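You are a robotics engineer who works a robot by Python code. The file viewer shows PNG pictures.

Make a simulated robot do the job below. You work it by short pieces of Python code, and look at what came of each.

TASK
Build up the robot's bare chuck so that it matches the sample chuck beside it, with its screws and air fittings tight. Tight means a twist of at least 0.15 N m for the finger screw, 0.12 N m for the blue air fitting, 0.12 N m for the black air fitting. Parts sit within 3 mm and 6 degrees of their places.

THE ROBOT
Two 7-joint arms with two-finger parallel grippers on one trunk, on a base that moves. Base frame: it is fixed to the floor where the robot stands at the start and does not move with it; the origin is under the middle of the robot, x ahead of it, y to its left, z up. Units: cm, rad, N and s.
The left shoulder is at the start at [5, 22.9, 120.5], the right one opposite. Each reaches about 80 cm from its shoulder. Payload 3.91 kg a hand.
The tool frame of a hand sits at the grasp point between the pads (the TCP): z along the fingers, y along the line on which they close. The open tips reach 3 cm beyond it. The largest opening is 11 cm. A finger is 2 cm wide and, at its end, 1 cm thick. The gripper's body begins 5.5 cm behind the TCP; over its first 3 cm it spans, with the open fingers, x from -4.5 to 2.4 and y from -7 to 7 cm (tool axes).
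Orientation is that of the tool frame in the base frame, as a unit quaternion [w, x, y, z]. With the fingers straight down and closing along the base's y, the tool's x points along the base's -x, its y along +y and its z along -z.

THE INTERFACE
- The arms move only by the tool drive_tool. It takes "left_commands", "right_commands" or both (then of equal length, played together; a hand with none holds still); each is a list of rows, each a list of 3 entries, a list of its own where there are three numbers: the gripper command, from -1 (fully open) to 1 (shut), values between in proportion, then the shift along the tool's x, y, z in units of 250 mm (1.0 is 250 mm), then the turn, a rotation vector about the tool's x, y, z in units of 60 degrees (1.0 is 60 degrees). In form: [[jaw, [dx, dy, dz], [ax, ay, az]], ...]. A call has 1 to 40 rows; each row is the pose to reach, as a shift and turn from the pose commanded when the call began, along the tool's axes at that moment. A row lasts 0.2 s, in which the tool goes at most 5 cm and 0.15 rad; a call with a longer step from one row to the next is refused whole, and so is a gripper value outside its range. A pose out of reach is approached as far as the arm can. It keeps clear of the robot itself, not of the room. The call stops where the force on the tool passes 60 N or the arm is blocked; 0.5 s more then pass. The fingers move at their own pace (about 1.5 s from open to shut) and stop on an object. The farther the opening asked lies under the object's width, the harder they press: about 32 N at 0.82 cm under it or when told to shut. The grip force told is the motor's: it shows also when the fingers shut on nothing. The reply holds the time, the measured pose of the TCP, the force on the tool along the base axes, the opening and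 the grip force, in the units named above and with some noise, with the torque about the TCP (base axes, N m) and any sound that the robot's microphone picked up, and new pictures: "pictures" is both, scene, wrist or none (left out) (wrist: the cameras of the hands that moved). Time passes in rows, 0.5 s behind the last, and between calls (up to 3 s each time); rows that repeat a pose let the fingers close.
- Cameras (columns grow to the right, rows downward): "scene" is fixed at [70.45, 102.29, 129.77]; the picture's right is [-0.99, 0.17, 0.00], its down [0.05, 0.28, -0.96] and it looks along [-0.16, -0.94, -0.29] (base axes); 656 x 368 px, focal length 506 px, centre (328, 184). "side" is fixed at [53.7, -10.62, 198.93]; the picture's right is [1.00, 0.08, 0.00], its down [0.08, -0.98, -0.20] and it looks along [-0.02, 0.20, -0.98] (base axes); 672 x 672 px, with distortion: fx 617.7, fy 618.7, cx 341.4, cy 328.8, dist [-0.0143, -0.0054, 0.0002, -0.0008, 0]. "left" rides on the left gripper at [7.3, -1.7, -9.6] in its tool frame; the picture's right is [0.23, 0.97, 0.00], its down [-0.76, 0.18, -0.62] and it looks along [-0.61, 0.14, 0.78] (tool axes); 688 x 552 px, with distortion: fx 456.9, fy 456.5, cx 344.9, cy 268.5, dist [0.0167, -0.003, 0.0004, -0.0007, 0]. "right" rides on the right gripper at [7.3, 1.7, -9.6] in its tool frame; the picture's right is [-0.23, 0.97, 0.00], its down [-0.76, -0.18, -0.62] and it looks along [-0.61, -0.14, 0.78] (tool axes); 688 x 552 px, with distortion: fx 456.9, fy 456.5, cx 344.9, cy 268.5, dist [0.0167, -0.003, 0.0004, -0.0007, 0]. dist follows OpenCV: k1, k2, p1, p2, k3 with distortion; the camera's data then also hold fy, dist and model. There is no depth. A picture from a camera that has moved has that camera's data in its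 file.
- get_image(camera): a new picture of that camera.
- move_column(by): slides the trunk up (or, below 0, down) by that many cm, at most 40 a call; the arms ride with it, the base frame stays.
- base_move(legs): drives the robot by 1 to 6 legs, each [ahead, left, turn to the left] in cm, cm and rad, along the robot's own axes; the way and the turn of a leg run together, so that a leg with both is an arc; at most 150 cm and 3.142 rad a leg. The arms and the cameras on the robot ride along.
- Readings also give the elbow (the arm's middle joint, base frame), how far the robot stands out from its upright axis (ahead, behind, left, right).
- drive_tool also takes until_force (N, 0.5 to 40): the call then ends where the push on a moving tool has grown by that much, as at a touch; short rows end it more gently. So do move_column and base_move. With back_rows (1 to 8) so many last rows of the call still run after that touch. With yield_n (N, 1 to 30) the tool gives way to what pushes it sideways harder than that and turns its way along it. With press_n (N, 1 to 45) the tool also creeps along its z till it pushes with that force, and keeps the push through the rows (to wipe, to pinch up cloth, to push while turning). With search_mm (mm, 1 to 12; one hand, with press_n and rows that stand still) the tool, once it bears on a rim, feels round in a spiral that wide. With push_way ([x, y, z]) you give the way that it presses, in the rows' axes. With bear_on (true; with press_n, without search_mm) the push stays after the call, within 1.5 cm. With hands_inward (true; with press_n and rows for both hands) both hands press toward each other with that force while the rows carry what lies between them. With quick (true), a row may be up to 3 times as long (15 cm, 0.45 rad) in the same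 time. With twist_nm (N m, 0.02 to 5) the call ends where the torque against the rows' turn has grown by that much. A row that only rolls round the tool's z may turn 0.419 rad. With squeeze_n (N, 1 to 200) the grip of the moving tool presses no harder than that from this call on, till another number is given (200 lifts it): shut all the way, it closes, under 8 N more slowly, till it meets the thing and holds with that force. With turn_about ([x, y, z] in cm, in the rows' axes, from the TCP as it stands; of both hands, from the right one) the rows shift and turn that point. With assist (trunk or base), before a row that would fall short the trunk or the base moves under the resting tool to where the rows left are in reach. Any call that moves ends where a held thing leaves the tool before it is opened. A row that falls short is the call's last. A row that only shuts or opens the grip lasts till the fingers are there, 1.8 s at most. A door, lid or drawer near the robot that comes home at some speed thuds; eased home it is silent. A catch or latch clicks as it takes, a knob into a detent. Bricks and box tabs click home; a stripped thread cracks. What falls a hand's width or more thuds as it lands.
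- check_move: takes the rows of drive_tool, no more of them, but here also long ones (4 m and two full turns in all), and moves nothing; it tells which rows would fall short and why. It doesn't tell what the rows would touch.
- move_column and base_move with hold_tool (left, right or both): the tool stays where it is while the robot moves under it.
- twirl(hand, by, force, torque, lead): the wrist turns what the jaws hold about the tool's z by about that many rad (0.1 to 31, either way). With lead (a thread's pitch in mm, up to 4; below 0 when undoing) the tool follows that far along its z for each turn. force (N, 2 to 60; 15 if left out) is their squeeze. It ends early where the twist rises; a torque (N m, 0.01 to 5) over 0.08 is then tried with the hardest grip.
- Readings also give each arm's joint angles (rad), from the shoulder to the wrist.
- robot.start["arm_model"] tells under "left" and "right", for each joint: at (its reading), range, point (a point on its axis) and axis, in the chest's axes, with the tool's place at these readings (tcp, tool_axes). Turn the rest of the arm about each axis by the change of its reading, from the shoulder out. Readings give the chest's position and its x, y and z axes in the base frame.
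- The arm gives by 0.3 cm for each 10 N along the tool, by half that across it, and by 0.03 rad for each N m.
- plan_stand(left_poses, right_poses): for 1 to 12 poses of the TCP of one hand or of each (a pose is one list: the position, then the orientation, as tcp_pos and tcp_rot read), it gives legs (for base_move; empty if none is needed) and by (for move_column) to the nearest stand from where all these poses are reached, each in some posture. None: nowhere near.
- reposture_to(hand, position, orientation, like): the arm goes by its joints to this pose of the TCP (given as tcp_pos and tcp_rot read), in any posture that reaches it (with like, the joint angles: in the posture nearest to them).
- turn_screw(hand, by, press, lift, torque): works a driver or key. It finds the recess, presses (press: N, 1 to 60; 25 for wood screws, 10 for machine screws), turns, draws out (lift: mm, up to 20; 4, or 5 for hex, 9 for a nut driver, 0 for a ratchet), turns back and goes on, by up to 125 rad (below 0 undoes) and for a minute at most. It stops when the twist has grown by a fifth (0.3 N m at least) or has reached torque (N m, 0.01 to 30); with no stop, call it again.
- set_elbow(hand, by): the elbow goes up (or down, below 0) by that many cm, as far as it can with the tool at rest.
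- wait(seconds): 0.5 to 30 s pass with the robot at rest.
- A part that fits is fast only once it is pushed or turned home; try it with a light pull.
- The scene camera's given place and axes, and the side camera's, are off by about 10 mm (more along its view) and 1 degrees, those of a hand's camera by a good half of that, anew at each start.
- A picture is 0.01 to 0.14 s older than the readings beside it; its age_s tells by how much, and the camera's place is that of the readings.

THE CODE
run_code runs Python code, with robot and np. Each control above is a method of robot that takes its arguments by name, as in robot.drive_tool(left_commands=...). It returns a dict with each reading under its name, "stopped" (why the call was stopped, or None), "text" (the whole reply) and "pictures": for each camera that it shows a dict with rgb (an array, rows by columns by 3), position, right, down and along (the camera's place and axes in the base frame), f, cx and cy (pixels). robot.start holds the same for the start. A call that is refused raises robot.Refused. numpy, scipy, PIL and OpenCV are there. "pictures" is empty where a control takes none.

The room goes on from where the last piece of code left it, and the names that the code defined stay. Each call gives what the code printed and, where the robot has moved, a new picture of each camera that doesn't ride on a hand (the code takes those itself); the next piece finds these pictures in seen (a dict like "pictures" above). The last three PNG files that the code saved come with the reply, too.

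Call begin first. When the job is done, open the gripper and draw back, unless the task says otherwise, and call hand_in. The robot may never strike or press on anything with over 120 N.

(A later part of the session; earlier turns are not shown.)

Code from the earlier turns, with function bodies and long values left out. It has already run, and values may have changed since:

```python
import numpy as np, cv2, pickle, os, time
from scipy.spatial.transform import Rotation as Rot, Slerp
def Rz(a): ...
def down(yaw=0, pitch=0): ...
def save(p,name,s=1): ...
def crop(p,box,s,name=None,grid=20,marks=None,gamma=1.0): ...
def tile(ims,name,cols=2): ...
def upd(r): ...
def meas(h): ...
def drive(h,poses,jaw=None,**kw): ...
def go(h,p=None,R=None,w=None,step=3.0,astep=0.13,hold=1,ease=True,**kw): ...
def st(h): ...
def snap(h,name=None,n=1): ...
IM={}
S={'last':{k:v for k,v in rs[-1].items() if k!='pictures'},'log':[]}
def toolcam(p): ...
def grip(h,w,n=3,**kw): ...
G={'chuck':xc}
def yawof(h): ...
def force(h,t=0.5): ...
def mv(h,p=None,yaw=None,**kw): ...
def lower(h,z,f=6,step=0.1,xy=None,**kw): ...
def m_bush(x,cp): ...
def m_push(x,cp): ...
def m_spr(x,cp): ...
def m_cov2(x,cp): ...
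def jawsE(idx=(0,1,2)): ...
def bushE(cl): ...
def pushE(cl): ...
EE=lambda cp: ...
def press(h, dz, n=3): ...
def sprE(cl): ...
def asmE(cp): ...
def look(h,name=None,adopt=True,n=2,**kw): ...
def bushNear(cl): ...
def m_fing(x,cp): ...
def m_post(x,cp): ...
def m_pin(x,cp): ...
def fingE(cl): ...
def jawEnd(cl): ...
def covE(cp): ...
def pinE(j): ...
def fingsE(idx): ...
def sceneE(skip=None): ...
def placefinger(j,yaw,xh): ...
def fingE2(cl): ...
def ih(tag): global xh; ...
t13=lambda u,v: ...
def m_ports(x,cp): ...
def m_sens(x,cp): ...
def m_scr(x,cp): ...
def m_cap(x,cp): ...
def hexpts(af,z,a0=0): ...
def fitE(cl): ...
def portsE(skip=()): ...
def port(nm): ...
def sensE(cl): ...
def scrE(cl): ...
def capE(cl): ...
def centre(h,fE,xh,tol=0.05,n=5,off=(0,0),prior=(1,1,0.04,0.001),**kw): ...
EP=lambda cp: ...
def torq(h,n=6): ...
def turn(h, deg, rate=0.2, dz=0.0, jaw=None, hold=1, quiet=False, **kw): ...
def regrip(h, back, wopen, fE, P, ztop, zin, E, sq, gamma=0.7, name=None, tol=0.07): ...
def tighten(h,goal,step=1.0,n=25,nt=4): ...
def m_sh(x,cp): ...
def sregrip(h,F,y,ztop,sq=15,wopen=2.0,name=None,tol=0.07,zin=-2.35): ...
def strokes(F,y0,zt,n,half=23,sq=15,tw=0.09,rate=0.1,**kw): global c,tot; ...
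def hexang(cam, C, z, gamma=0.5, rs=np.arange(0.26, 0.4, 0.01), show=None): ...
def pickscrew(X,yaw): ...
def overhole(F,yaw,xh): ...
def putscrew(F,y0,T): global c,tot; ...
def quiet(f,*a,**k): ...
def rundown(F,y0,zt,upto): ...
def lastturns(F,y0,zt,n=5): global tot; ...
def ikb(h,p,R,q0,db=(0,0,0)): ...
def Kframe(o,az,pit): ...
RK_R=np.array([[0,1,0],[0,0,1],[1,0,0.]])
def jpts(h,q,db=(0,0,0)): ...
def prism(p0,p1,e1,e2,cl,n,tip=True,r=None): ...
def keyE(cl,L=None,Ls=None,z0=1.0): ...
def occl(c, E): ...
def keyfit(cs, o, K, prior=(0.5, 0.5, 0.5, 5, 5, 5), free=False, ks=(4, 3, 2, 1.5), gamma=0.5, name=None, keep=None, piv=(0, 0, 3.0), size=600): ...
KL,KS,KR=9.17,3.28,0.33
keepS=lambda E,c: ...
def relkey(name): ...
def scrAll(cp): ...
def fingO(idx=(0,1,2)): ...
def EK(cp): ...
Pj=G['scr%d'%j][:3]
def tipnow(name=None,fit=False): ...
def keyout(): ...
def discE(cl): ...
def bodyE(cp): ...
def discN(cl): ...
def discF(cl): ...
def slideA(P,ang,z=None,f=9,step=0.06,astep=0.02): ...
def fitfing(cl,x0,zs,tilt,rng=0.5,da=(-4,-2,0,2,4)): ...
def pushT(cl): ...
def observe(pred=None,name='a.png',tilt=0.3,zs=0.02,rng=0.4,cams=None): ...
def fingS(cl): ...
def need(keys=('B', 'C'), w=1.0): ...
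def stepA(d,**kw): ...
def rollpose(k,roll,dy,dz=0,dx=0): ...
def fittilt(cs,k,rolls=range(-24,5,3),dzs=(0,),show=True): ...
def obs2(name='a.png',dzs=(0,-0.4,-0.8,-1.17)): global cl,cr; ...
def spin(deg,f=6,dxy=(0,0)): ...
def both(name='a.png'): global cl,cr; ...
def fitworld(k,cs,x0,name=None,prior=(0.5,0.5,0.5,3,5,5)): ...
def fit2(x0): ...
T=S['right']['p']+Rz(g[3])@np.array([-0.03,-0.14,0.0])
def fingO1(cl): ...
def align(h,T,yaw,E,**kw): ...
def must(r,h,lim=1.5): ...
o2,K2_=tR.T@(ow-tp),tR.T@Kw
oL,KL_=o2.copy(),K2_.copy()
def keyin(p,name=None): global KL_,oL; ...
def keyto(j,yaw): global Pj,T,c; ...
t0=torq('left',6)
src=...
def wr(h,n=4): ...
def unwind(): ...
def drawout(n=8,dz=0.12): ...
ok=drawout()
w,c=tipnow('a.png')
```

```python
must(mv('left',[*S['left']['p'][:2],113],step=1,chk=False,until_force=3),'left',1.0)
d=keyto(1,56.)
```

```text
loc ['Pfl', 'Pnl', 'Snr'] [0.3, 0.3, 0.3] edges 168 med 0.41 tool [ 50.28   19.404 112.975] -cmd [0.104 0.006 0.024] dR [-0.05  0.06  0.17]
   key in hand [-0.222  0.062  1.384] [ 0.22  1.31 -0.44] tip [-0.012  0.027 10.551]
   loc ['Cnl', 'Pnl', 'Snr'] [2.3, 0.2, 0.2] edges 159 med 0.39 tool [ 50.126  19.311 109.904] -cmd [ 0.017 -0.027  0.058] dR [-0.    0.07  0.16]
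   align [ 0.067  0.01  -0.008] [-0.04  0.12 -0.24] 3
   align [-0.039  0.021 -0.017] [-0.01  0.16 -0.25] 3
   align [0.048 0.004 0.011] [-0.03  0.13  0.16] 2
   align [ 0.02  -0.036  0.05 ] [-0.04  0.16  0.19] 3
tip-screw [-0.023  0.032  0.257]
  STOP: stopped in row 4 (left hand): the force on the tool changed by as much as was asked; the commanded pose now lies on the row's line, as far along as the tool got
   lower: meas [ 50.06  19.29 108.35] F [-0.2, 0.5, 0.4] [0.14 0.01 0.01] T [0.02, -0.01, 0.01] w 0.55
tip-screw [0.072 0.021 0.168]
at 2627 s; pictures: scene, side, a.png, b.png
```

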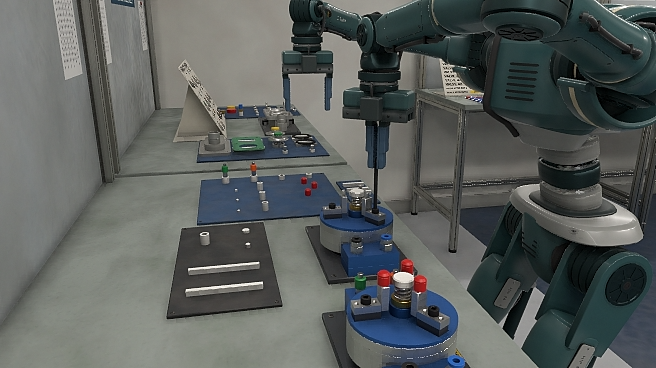

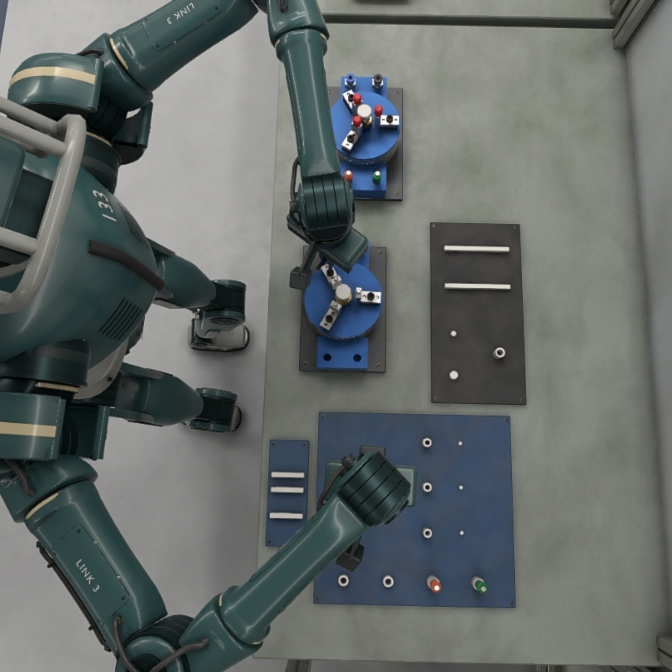

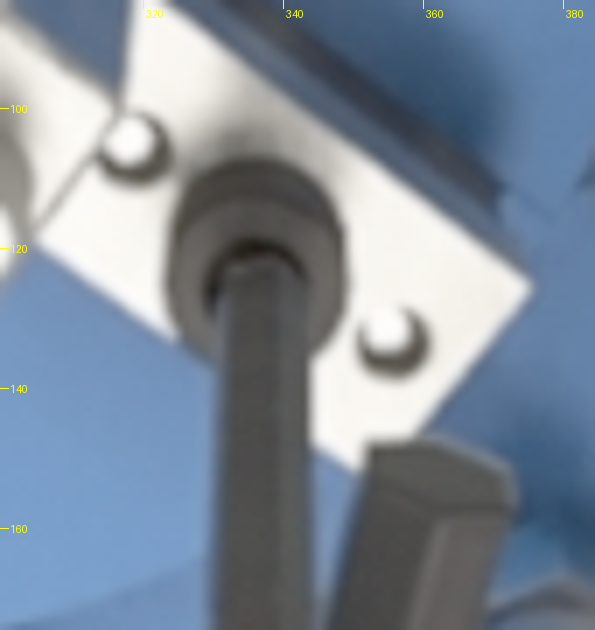

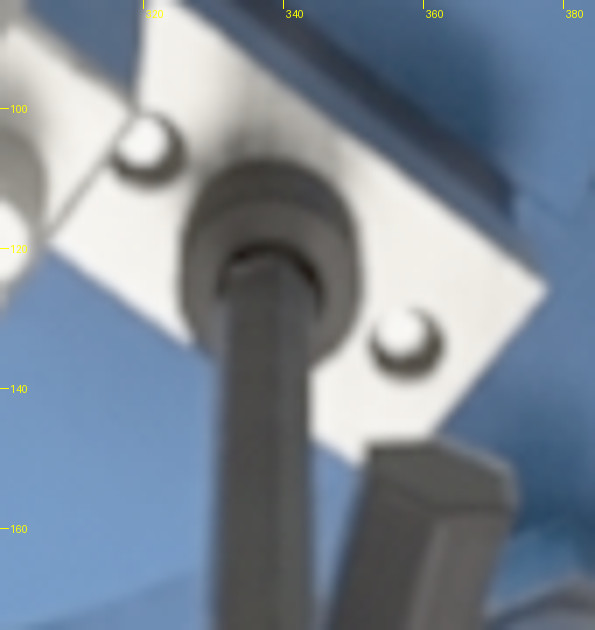

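```python
S['left']['p']=0.4*S['left']['p']+0.6*c['tool'][0]
r=lower('left',T[2]-0.3-0.55,f=3,step=0.05,xy=T[:2])
w,c=tipnow('b.png'); print('tip-screw',w-Pj)
```

```text
STOP: stopped in row 15 (left hand): the force on the tool changed by as much as was asked; the commanded pose now lies on the row's line, as far along as the tool got
   lower: meas [ 49.96  19.31 107.96] F [0.2, -0.2, 1.1] [0.08 0.15 0.49] T [0.0, -0.04, 0.02] w 0.55
tip-screw [-0.017 -0.031 -0.341]
at 2631 s; pictures: scene, side, b.png
```

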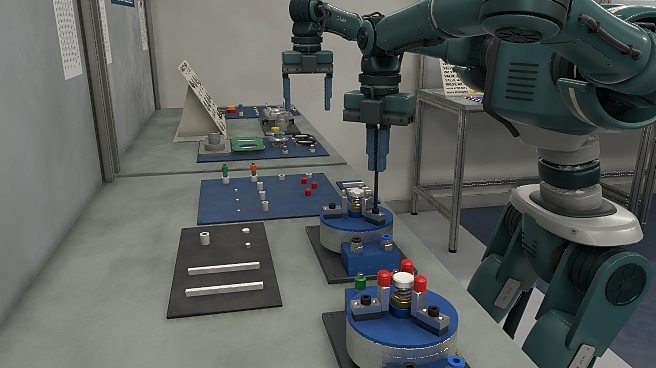

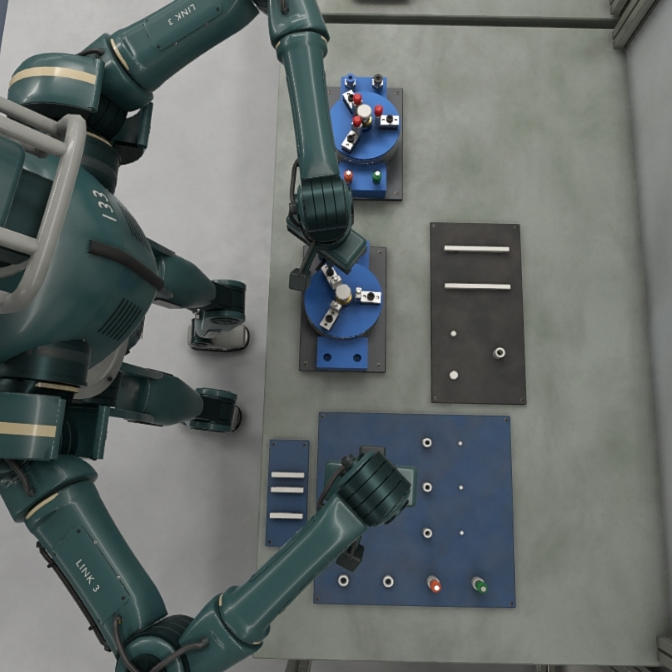

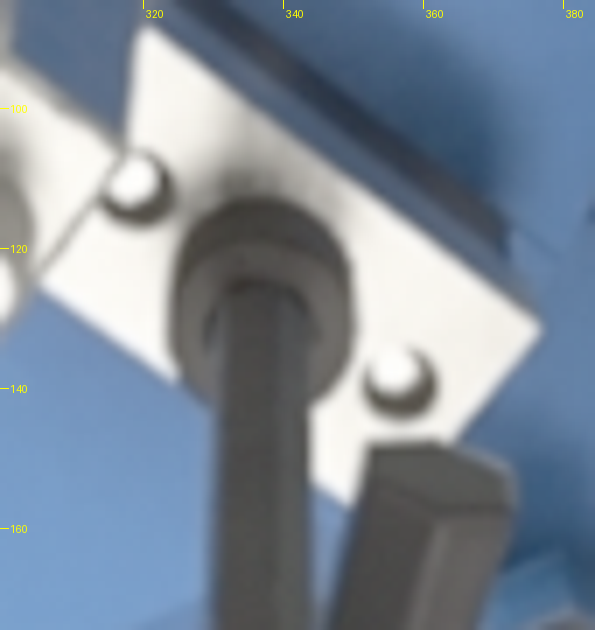

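```python
S['left']['p']=0.5*(S['left']['p']+c['tool'][0])
r=press('left',0.13)
t0=torq('left',6); print('t0',t0)
out=tighten('left',0.238,step=3,n=23,nt=5)
th=torq('left',8); print('hold',th); assert th[2]>0.2
unwind(); ok=drawout()
w,c=tipnow('a.png'); print(ok,'tip-screw',w-Pj)
```

```text
press: cmd z 107.85 meas [ 49.96  19.3  107.96] F [-0.52, -0.03, 3.23] w 0.55 
t0 [ 0.027 -0.002 -0.01 ]
   yaw 53.1 q7 -0.855 Tz 0.010 F [0.11, 0.06, 2.52] w 0.55 31.3
   yaw 50.1 q7 -0.897 Tz 0.014 F [0.0, 0.04, 1.99] w 0.55 31.7
   yaw 47.1 q7 -0.949 Tz 0.050 F [-0.12, 0.21, 2.94] w 0.55 32.2
   yaw 44.1 q7 -1.004 Tz 0.106 F [-0.25, 0.37, 2.76] w 0.55 32.2
   yaw 41.1 q7 -1.063 Tz 0.100 F [-1.31, -0.68, 3.53] w 0.55 32.0
   yaw 38.1 q7 -1.110 Tz 0.110 F [0.13, 0.53, 5.41] w 0.54 31.7
   yaw 35.1 q7 -1.159 Tz 0.108 F [-0.07, 0.18, 5.19] w 0.54 32.0
   yaw 32.1 q7 -1.204 Tz 0.118 F [0.1, 0.12, 2.87] w 0.54 32.4
   yaw 29.1 q7 -1.264 Tz 0.144 F [-0.77, 0.55, 2.86] w 0.54 32.0
   yaw 26.1 q7 -1.311 Tz 0.140 F [-0.17, 0.05, 2.68] w 0.54 31.8
   yaw 23.1 q7 -1.365 Tz 0.156 F [0.09, -0.34, 3.31] w 0.54 32.3
   yaw 20.1 q7 -1.426 Tz 0.156 F [-0.69, 0.17, 3.53] w 0.54 32.4
   yaw 17.1 q7 -1.473 Tz 0.170 F [-0.82, 0.59, 5.4] w 0.54 32.0
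   yaw 14.1 q7 -1.520 Tz 0.166 F [-0.44, 0.18, 2.74] w 0.54 32.3
   yaw 11.1 q7 -1.581 Tz 0.196 F [-0.85, -0.3, 3.3] w 0.54 32.0
   yaw 8.1 q7 -1.623 Tz 0.200 F [-0.67, 0.26, 3.74] w 0.54 31.5
   yaw 5.1 q7 -1.679 Tz 0.212 F [0.31, 1.03, 3.71] w 0.54 32.1
   yaw 2.1 q7 -1.730 Tz 0.214 F [-0.39, 1.92, 3.65] w 0.54 32.3
   yaw -0.9 q7 -1.778 Tz 0.242 F [0.14, 0.93, 3.02] w 0.55 32.4
hold [ 0.144 -0.02   0.224]
   yaw 1.1 [-0.84  0.32  3.3 ] [0.073 0.04  0.098]
   yaw 2.6 [0.14 0.37 3.14] [ 0.028 -0.037  0.055]
   yaw 4.1 [-0.87  0.43  3.5 ] [0.042 0.062 0.013]
   mid-play yaw 6.1 [0.31 0.41 3.39] [ 0.042 -0.023  0.012]
   up [ 49.9   19.34 107.84] [ 0.26 -0.23  0.09] [0.02  0.015 0.01 ]
   up [ 49.88  19.37 107.96] [-0.05  0.1  -0.28] [ 0.005 -0.005 -0.005]
   up [ 50.02  19.33 108.24] [-0.74  0.08 -0.52] [ 0.02  0.02 -0.02]
   up [ 49.99  19.24 108.39] [ 0.   -0.01 -0.13] [0.    0.    0.005]
   up [ 49.95  19.22 108.38] [-0.02  0.02 -0.29] [ 0.    -0.005 -0.005]
   up [ 49.83  19.34 108.52] [0.02 0.14 0.01] [ 0.     0.02  -0.005]
   up [ 49.98  19.33 108.76] [-0.06  0.27 -0.18] [0.01  0.    0.015]
   up [ 50.07  19.36 108.85] [ 0.1  -0.18 -0.48] [0.015 0.005 0.01 ]
True tip-screw [-0.016  0.052  0.45 ]
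at 2736 s; pictures: scene, side, a.png
```

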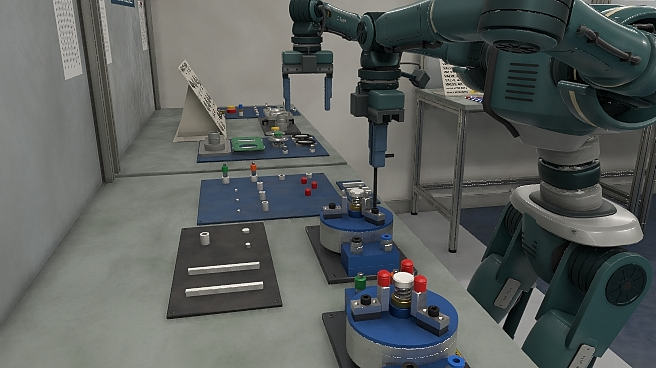

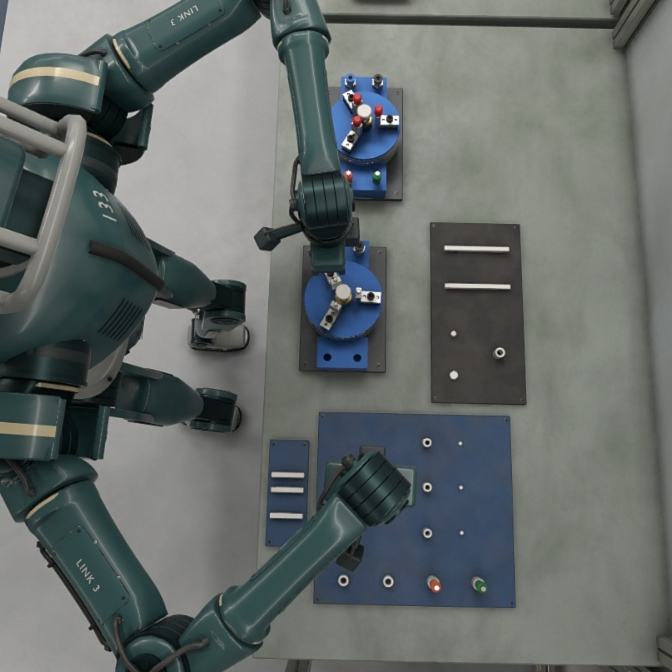

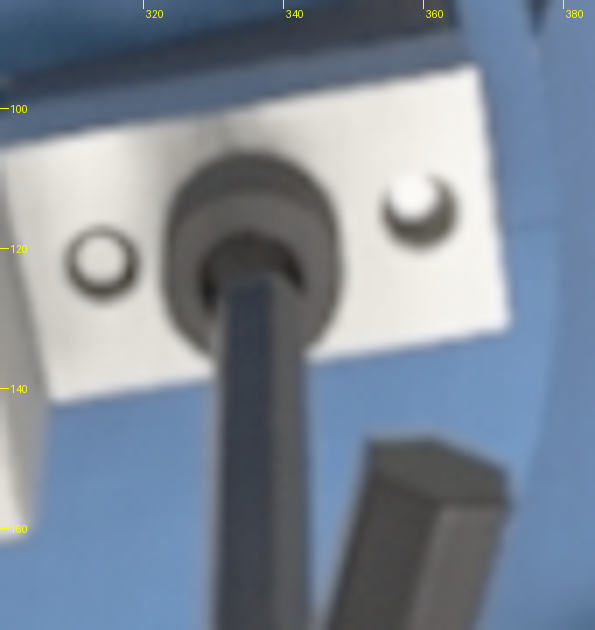

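```python
must(mv('left',[*S['left']['p'][:2],113],step=1,chk=False,until_force=3),'left',1.0)
d=keyto(2,72.)
if d[2]>-0.2:
    S['left']['p']=0.4*S['left']['p']+0.6*c['tool'][0]
    r=lower('left',T[2]-0.3-0.55,f=3,step=0.05,xy=T[:2]); w,c=tipnow('b.png'); d=w-Pj; print('tip-screw',d)
```

```text
loc []  edges 175 med 0.38 tool [ 50.497  11.291 112.939] -cmd [0.033 0.027 0.016] dR [ 0.01 -0.14 -0.18]
   key in hand [-0.204  0.084  1.385] [ 0.29  1.32 -0.72] tip [ 0.008  0.037 10.552]
   loc []  edges 170 med 0.45 tool [ 50.506  11.315 109.812] -cmd [-0.019  0.014 -0.013] dR [ 0.09 -0.01 -0.01]
   align [ 0.035  0.044 -0.067] [ 0.06 -0.01  0.02] 0
   align [ 0.024 -0.047  0.053] [ 0.05 -0.    0.02] 0
   align [-0.036 -0.01  -0.007] [ 0.06 -0.02  0.02] 0
tip-screw [0.035 0.009 0.308]
  STOP: stopped in row 5 (left hand): the force on the tool changed by as much as was asked; the commanded pose now lies on the row's line, as far along as the tool got
   lower: meas [ 50.44  11.3  108.44] F [0.8, 0.4, -0.2] [ 0.07 -0.31  0.4 ] T [0.03, -0.01, 0.02] w 0.5
tip-screw [0.043 0.011 0.127]
  STOP: stopped in row 6 (left hand): the force on the tool changed by as much as was asked; the commanded pose now lies on the row's line, as far along as the tool got
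   lower: meas [ 50.38  11.22 108.45] F [0.5, -0.3, 0.7] [ 0.09 -0.17  0.26] T [0.01, 0.02, 0.01] w 0.5
tip-screw [-0.032  0.015  0.138]
at 2756 s; pictures: scene, side, a.png, b.png
```

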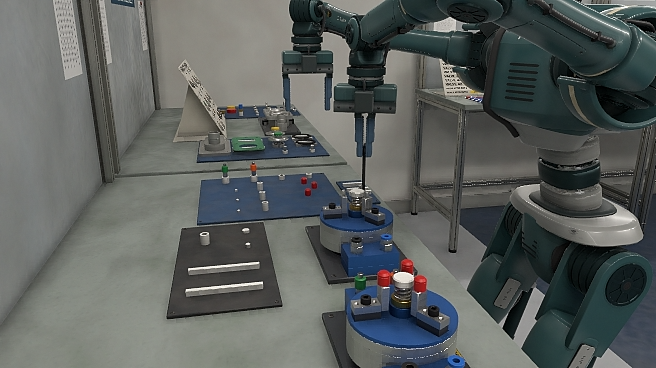

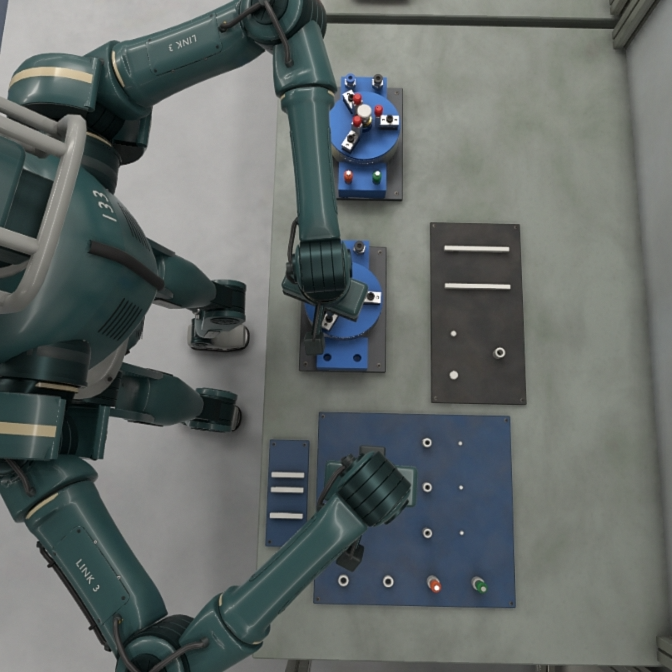

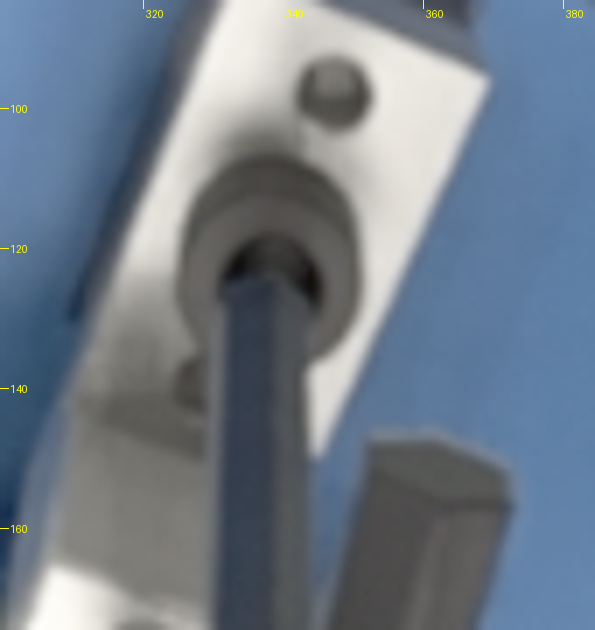

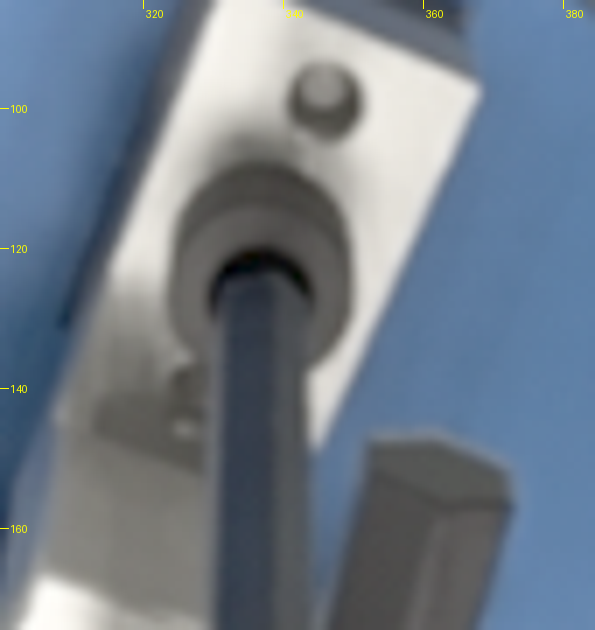

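```python
KL_=Rot.from_rotvec(np.radians([0.29,0.55,-0.7])).as_matrix(); tip=oL+KL_@[0,0,KL]; print(tip)
S['left']['p']=0.4*S['left']['p']+0.6*c['tool'][0]
T=Pj+[0,0,0.35]-down(72)@tip
must(mv('left',T,72,step=0.1,chk=False),'left')
c,e=align('left',T,72,EK,tol=0.04,pt=10.5,n=3)
w,c=tipnow('a.png'); print('tip-screw',w-Pj)
r=lower('left',T[2]-0.35-0.55,f=3,step=0.05,xy=T[:2]); w,c=tipnow('b.png'); d=w-Pj; print('tip-screw',d)
```

```text
[-0.116  0.037 10.554]
   align [ 0.019  0.06  -0.105] [ 0.06 -0.    0.02] 0
   align [-0.093 -0.029  0.003] [ 0.06 -0.03  0.04] 0
   align [ 0.008 -0.043  0.008] [ 0.05 -0.01  0.04] 0
tip-screw [-0.008  0.043  0.34 ]
  STOP: stopped in row 9 (left hand): the force on the tool changed by as much as was asked; the commanded pose now lies on the row's line, as far along as the tool got
   lower: meas [ 50.44  11.22 108.46] F [-0.3, 0.0, 0.3] [-0.01  0.06  0.24] T [0.0, 0.01, 0.0] w 0.5
tip-screw [-0.004  0.04   0.138]
at 2763 s; pictures: scene, side, a.png, b.png
```

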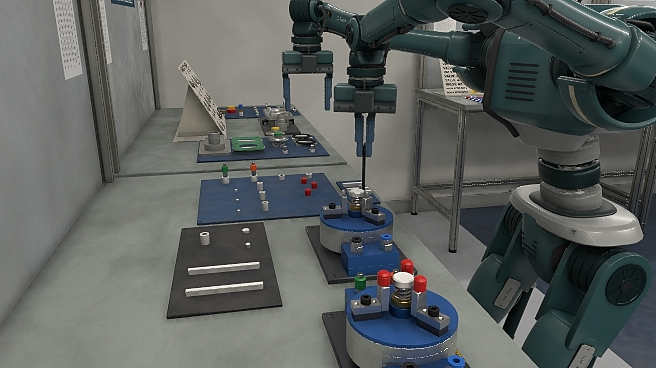

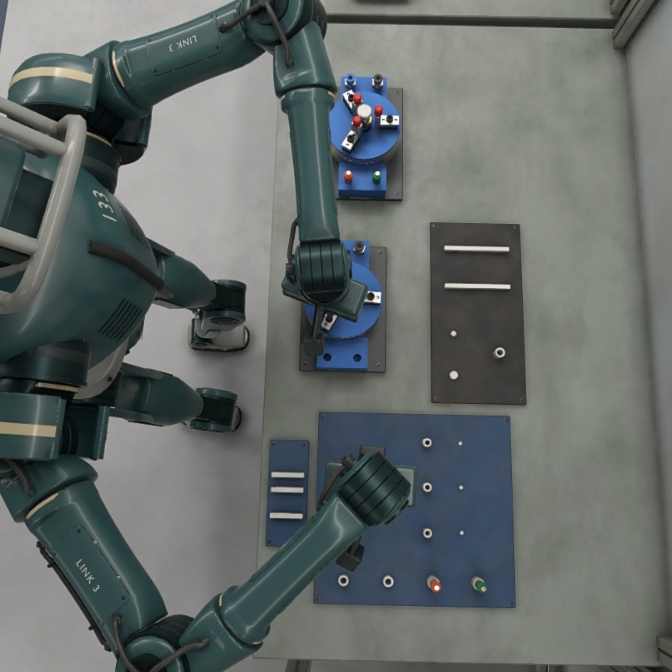

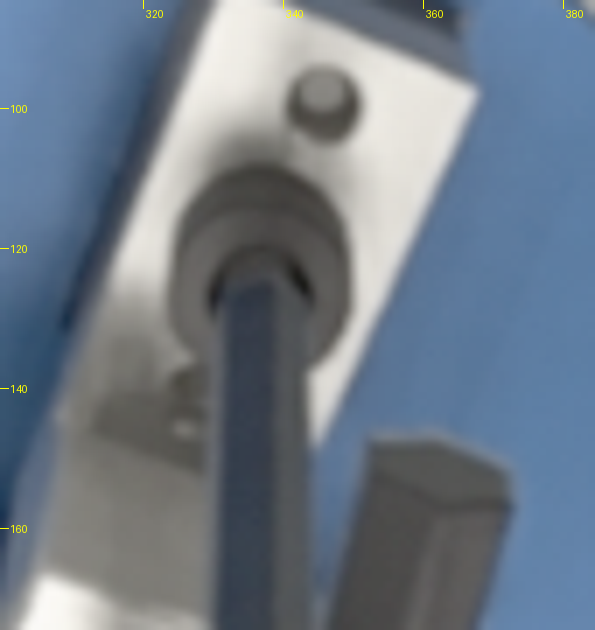

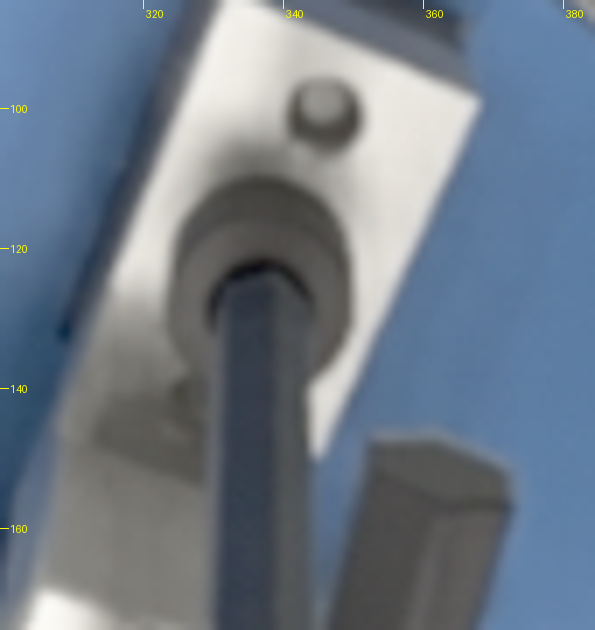

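```python
for a in(5,-10,10):
    r,dn=turn('left',a,rate=0.02,press_n=3,twist_nm=0.1); F=force('left')
    w,c=tipnow('b.png'); d=w-Pj; print('tip-screw',d,F)
    if d[2]<-0.2: break
```

```text
turn 5.0 -> yaw 67.0 [ 50.33  11.07 108.45] F [0.5, -0.6, 1.5] T [-0.01, 0.0, 0.03] w 0.5 32.2 
tip-screw [-0.005 -0.038  0.074] [-0.03  0.12  2.1 ]
   turn -10.0 -> yaw 77.0 [ 50.34  11.2  107.94] F [-0.6, -0.4, 3.3] T [0.02, 0.02, -0.02] w 0.5 32.2 
tip-screw [ 0.005 -0.029 -0.376] [ 0.26 -0.47  3.23]
at 2768 s; pictures: scene, side, b.png
```

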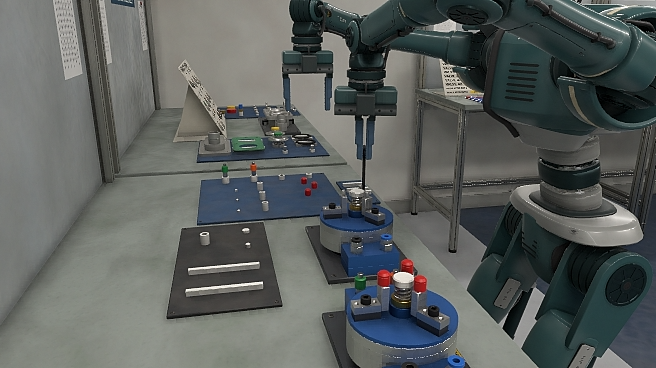

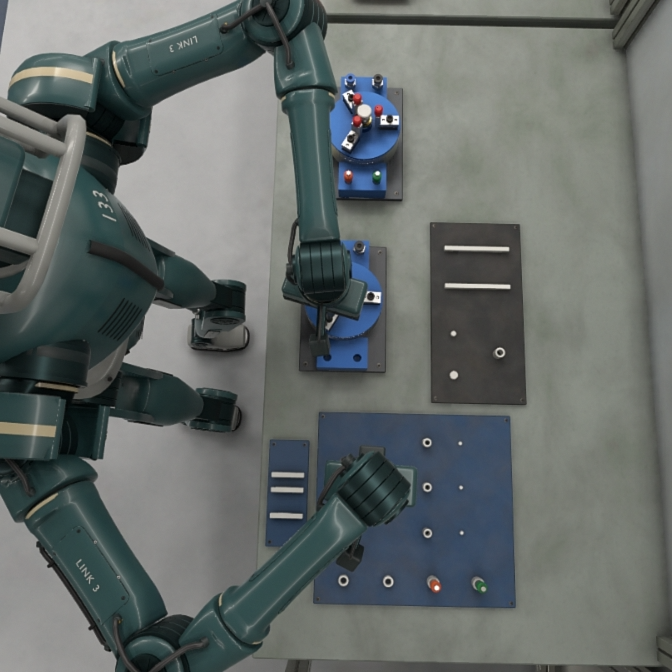

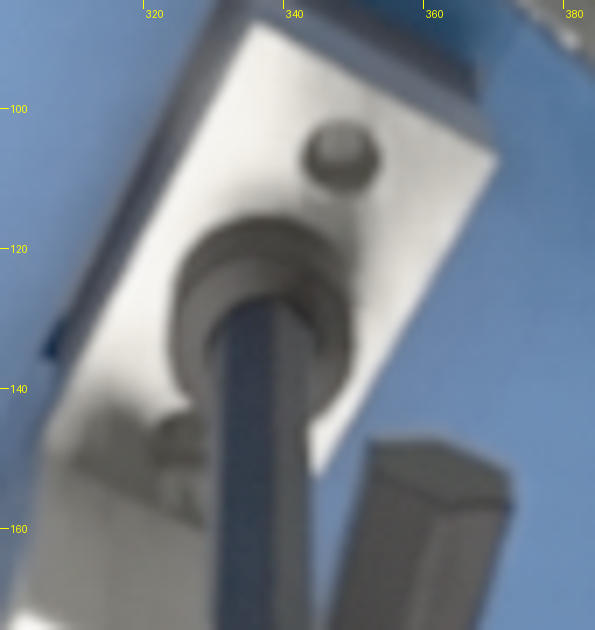

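```python
out=tighten('left',0.22,step=2,n=18,nt=5)
th=torq('left',8); print('hold',th); assert th[2]>0.195
unwind(); ok=drawout()
w,c=tipnow('a.png'); print(ok,'tip-screw',w-Pj)
```

```text
yaw 75.0 q7 -0.415 Tz 0.002 F [0.35, -0.03, 4.42] w 0.5 32.2
   yaw 73.0 q7 -0.445 Tz 0.002 F [-0.38, 0.23, 4.18] w 0.5 32.2
   yaw 71.0 q7 -0.476 Tz 0.008 F [-0.35, 0.43, 4.37] w 0.5 32.3
   yaw 69.0 q7 -0.518 Tz 0.030 F [-0.35, 0.32, 4.01] w 0.5 31.5
   yaw 67.0 q7 -0.548 Tz 0.086 F [-0.24, 0.2, 3.77] w 0.5 31.4
   yaw 65.0 q7 -0.574 Tz 0.152 F [0.17, -1.18, 3.47] w 0.57 31.6
   yaw 63.0 q7 -0.609 Tz 0.182 F [0.05, -1.14, 4.72] w 0.57 31.5
   yaw 61.0 q7 -0.642 Tz 0.180 F [-0.39, -1.21, 4.23] w 0.57 31.8
   yaw 59.0 q7 -0.681 Tz 0.226 F [-0.49, 0.16, 4.54] w 0.57 32.0
hold [0.076 0.107 0.172]
Traceback (most recent call last):
  File "code180", line 2, in <module>
    th=torq('left',8); print('hold',th); assert th[2]>0.195
                                                ^^^^^^^^^^^
AssertionError
at 2802 s; pictures: scene, side
```

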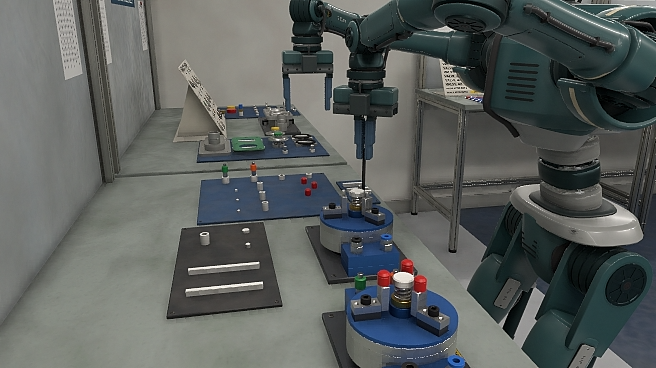

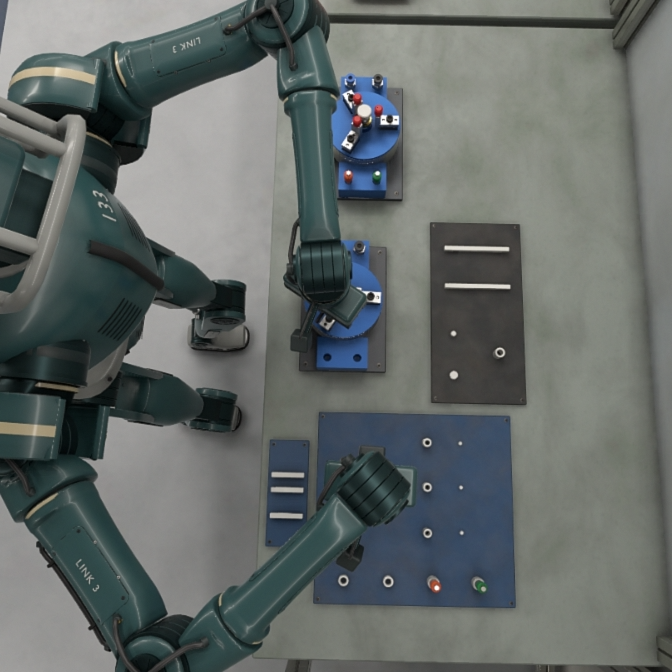

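```python
out=tighten('left',0.245,step=2,n=6,nt=8)
th=torq('left',8); print('hold',th)
w,c=tipnow('a.png'); print('tip-screw',w-Pj)
```

```text
yaw 57.0 q7 -0.712 Tz 0.209 F [-0.97, 0.57, 4.84] w 0.58 31.9
   yaw 55.0 q7 -0.750 Tz 0.251 F [-1.01, 0.66, 4.53] w 0.58 31.6
hold [0.091 0.156 0.234]
tip-screw [-0.095 -0.071 -0.353]
at 2815 s; pictures: scene, side, a.png
```

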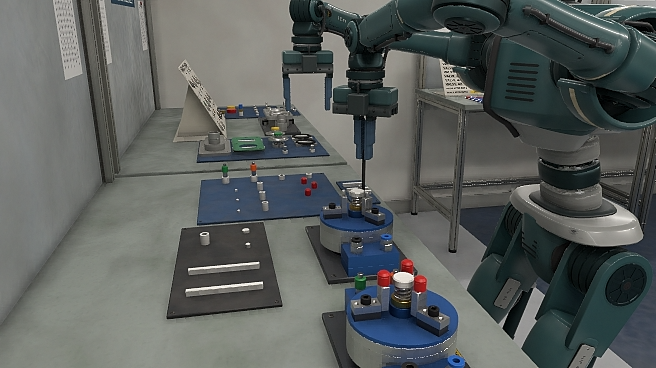

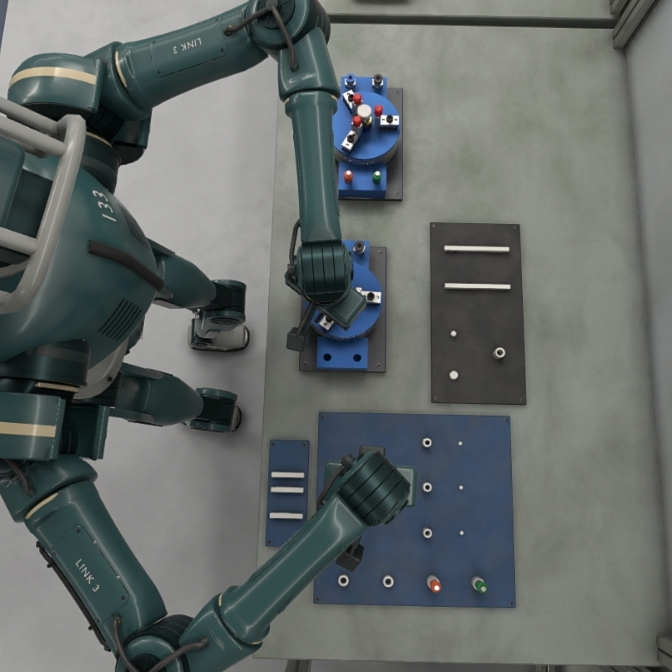

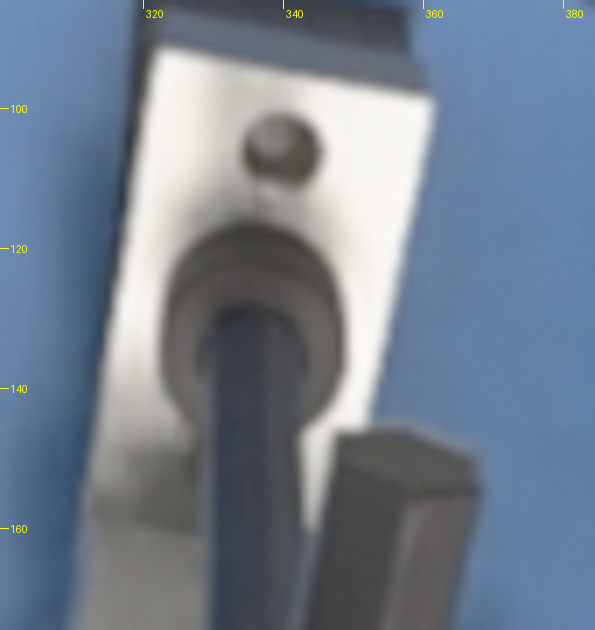

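```python
unwind(); ok=drawout()
w,c=tipnow('a.png'); print(ok,'tip-screw',w-Pj)
```

```text
yaw 57.0 [-1.01 -0.65  4.23] [0.015 0.105 0.103]
   yaw 58.5 [-0.19  0.29  4.51] [0.05  0.02  0.048]
   yaw 60.0 [-0.    0.1   4.47] [0.057 0.    0.015]
   mid-play yaw 62.0 [-0.05 -1.18  2.55] [-0.113  0.     0.01 ]
   up [ 50.3   11.18 107.92] [ 0.12 -0.15  0.07] [-0.025  0.005 -0.02 ]
   up [ 50.1   11.23 108.09] [ 0.52 -0.12  0.16] [-0.01  -0.025  0.   ]
   up [ 50.14  11.22 108.19] [ 0.23 -0.02 -0.16] [-0.005 -0.03   0.   ]
   up [ 50.3   11.18 108.19] [ 0.08 -0.16 -0.44] [ 0.02 -0.01  0.01]
   up [ 50.34  11.17 108.3 ] [ 0.08  0.14 -0.52] [ 0.01  -0.02  -0.005]
   up [ 50.4   11.25 108.41] [-0.22  0.45 -0.2 ] [-0.005 -0.005  0.005]
   up [ 50.33  11.12 108.55] [-0.12  0.2  -0.17] [ 0.01  -0.02  -0.005]
   up [ 50.27  11.28 108.71] [-0.1   0.01  0.04] [-0.01   0.    -0.015]
True tip-screw [-0.044 -0.04   0.421]
at 2846 s; pictures: scene, side, a.png
```

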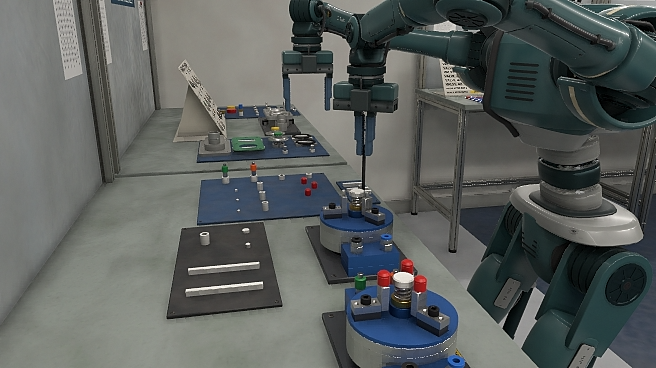

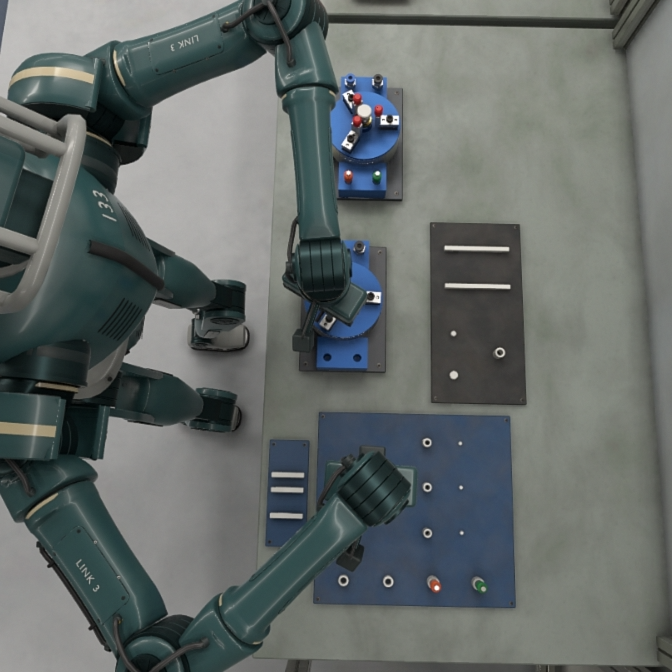

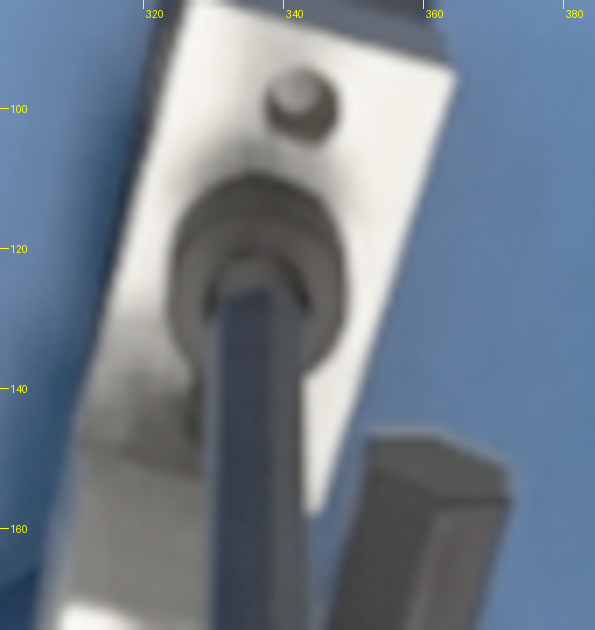

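```python
must(mv('left',[*S['left']['p'][:2],114],step=1,chk=False,until_force=3),'left',1.0)
H=G['hand']
go('right',[62,-18,116],down(-250),w=2.6,step=2,astep=0.1,hold=0); S['right']['yaw']=-250
mv('left',[56,4,114],20,step=1.5,astep=0.08,hold=0)
must(go('left',H['pl'],H['Rl'],step=1.5,astep=0.08),'left')
Rr=H['Rl']@RK_R
po=H['pl']+H['Rl']@oL
pr=po+H['Rl']@[0,-2.27,3.3]; print(pr,H['pr'])
go('right',pr-Rr@[0,0,10],Rr,step=2,astep=0.1,hold=0)
must(go('right',pr-Rr@[0,0,4],Rr,step=1.2,until_force=4),'right')
cl=look('left','kL9',n=4,adopt=False); cr=look('right','kR4',n=4,adopt=False,E=EK,gamma=0.7)
tp,tR=cl['tool']; ow,Kw=keyfit([cl,cr],tp+tR@oL,tR@KL_,prior=(0.3,0.3,0.3,1,2,2),ks=(4,3,2,1.5),name='b.png',piv=(0,0,2),keep=lambda E,c:(E[:,2]>1.9)|(E[:,0]>1.5))
tp,tR=cr['tool']; print('grip point in right tool',tR.T@(ow+Kw@[0,0,3.3]-tp),np.degrees(Rot.from_matrix(tR.T@Kw@RK_R).as_rotvec())); save(cr,'a.png')
```

```text
[ 59.316  -3.53  107.09 ] [ 59.208  -3.705 107.32 ]
   loc ['Cnr', 'Hs2', 'Pfr'] [0.4, 0.3, 0.2]  tool [ 57.68    1.037 108.796] -cmd [ 0.117  0.029 -0.055] dR [0.05 0.13 0.19]
   loc []  edges 231 med 0.44 tool [ 60.109  -6.31  109.94 ] -cmd [ 0.012 -0.057  0.025] dR [ 0.09 -0.15 -0.08]
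   fit [-0.023, -0.027, 0.003, -0.368, -0.49, 0.663] n 125 med 0.32 in 0.74
grip point in right tool [ 0.031 -0.112  6.339] [-0.423 -0.143  0.071]
at 2864 s; pictures: scene, side, b.png, a.png
```

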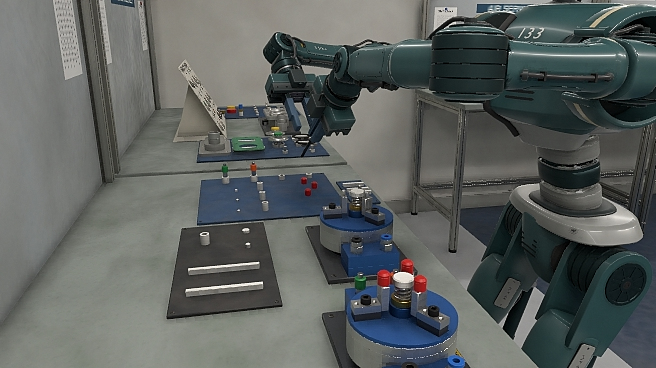

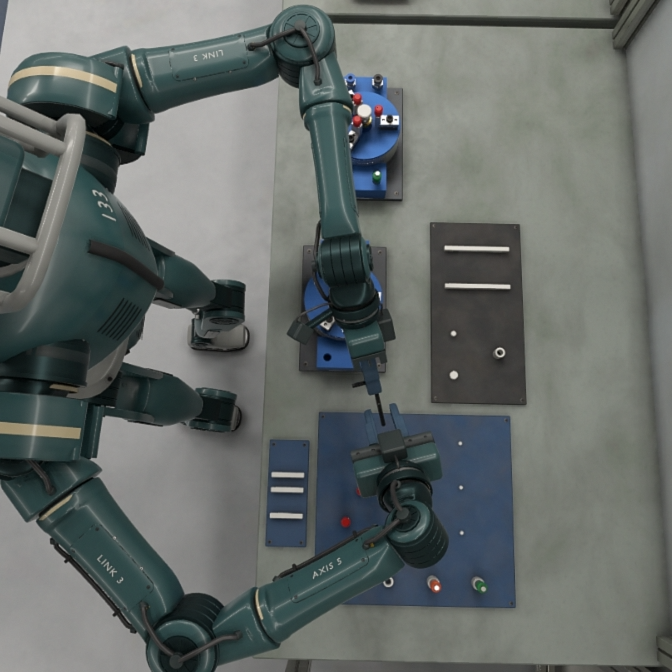

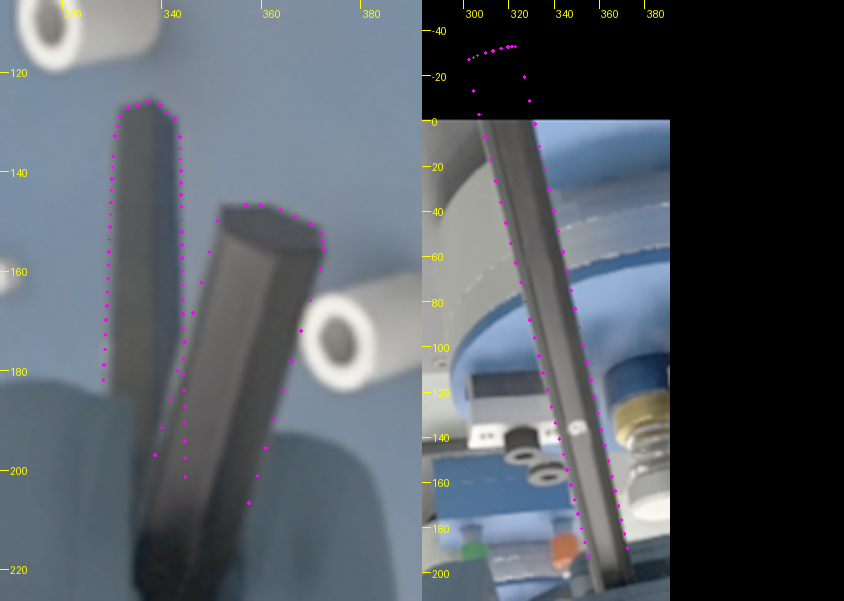

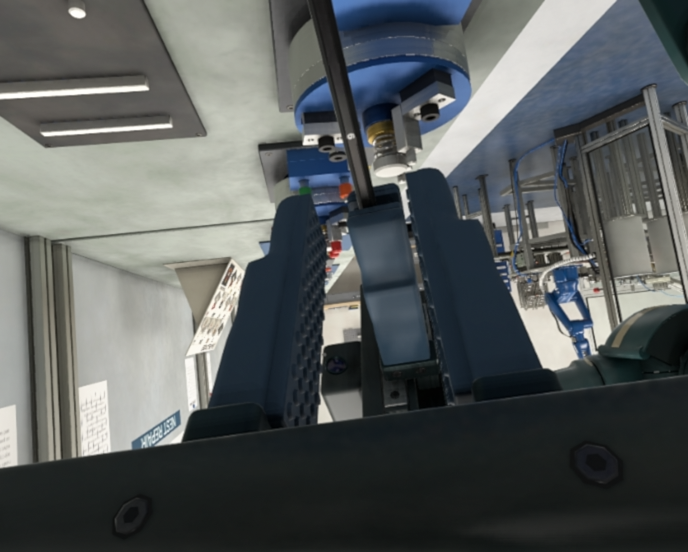

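```python
Rn=S['right']['R']; Tn=S['right']['p']+Rn@[0.03,-0.11,6.339-2.27]
must(go('right',Tn,Rn,step=0.4,until_force=4),'right')
def keyR():
    p=snap('right','kR5',3); tc=toolcam(p)
    o_,K_=keyfit([tc],np.array([-3.3,0,2.27]),RK_R.T.copy(),prior=(0.3,0.03,0.03,0.2,1,0.3),ks=(5,3,2,1.5),name='b.png',piv=(0,0,3.3),keep=lambda E,c:E[:,2]>4.2)
    g_=o_+K_@[0,0,3.3]; print('grip point',g_); return g_,p
g_,p=keyR()
if abs(g_[1])>0.07:
    Tn=S['right']['p']+Rn@[0,0.85*g_[1],0]; drive('right',[(Tn-Rn@[0,0,0.16],Rn),(Tn-Rn@[0,0,0.08],Rn),(Tn,Rn),(Tn,Rn)]); force('right'); g_,p=keyR()
assert abs(g_[1])<0.12
grip('right',0,3,squeeze_n=25); force('right'); st('right'); st('left')
p=snap('right','kR6',3); tile([crop(q,(260,0,500,340),2.2,gamma=0.5) for q in(IM['kh1'],p)],'a.png')
```

```text
fit [0.048, 0.006, -0.0, -0.017, -0.04, -0.012] n 36 med 0.29 in 0.89
grip point [-0.     0.048  2.276]
right cmd [ 59.41  -3.47 107.02] meas [ 59.33  -3.56 107.22] dR [ 0.17 -0.15 -0.04] F [-0.71, -0.68, 0.07] T [0.03, -0.03, 0.06] w 0.59 g 25.0 q [1.34, 0.81, -1.3, 1.49, -1.0, 1.37, 1.86] cz 122.69
left cmd [ 57.56   1.01 108.85] meas [ 57.54   1.01 108.86] dR [0.05 0.26 0.41] F [0.62, 0.44, -0.18] T [0.0, 0.03, 0.0] w 0.51 g 32.2 q [1.64, 0.35, -1.66, 1.74, -1.7, 0.72, -1.37] cz 122.69
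at 2870 s; pictures: scene, side, b.png, a.png
```

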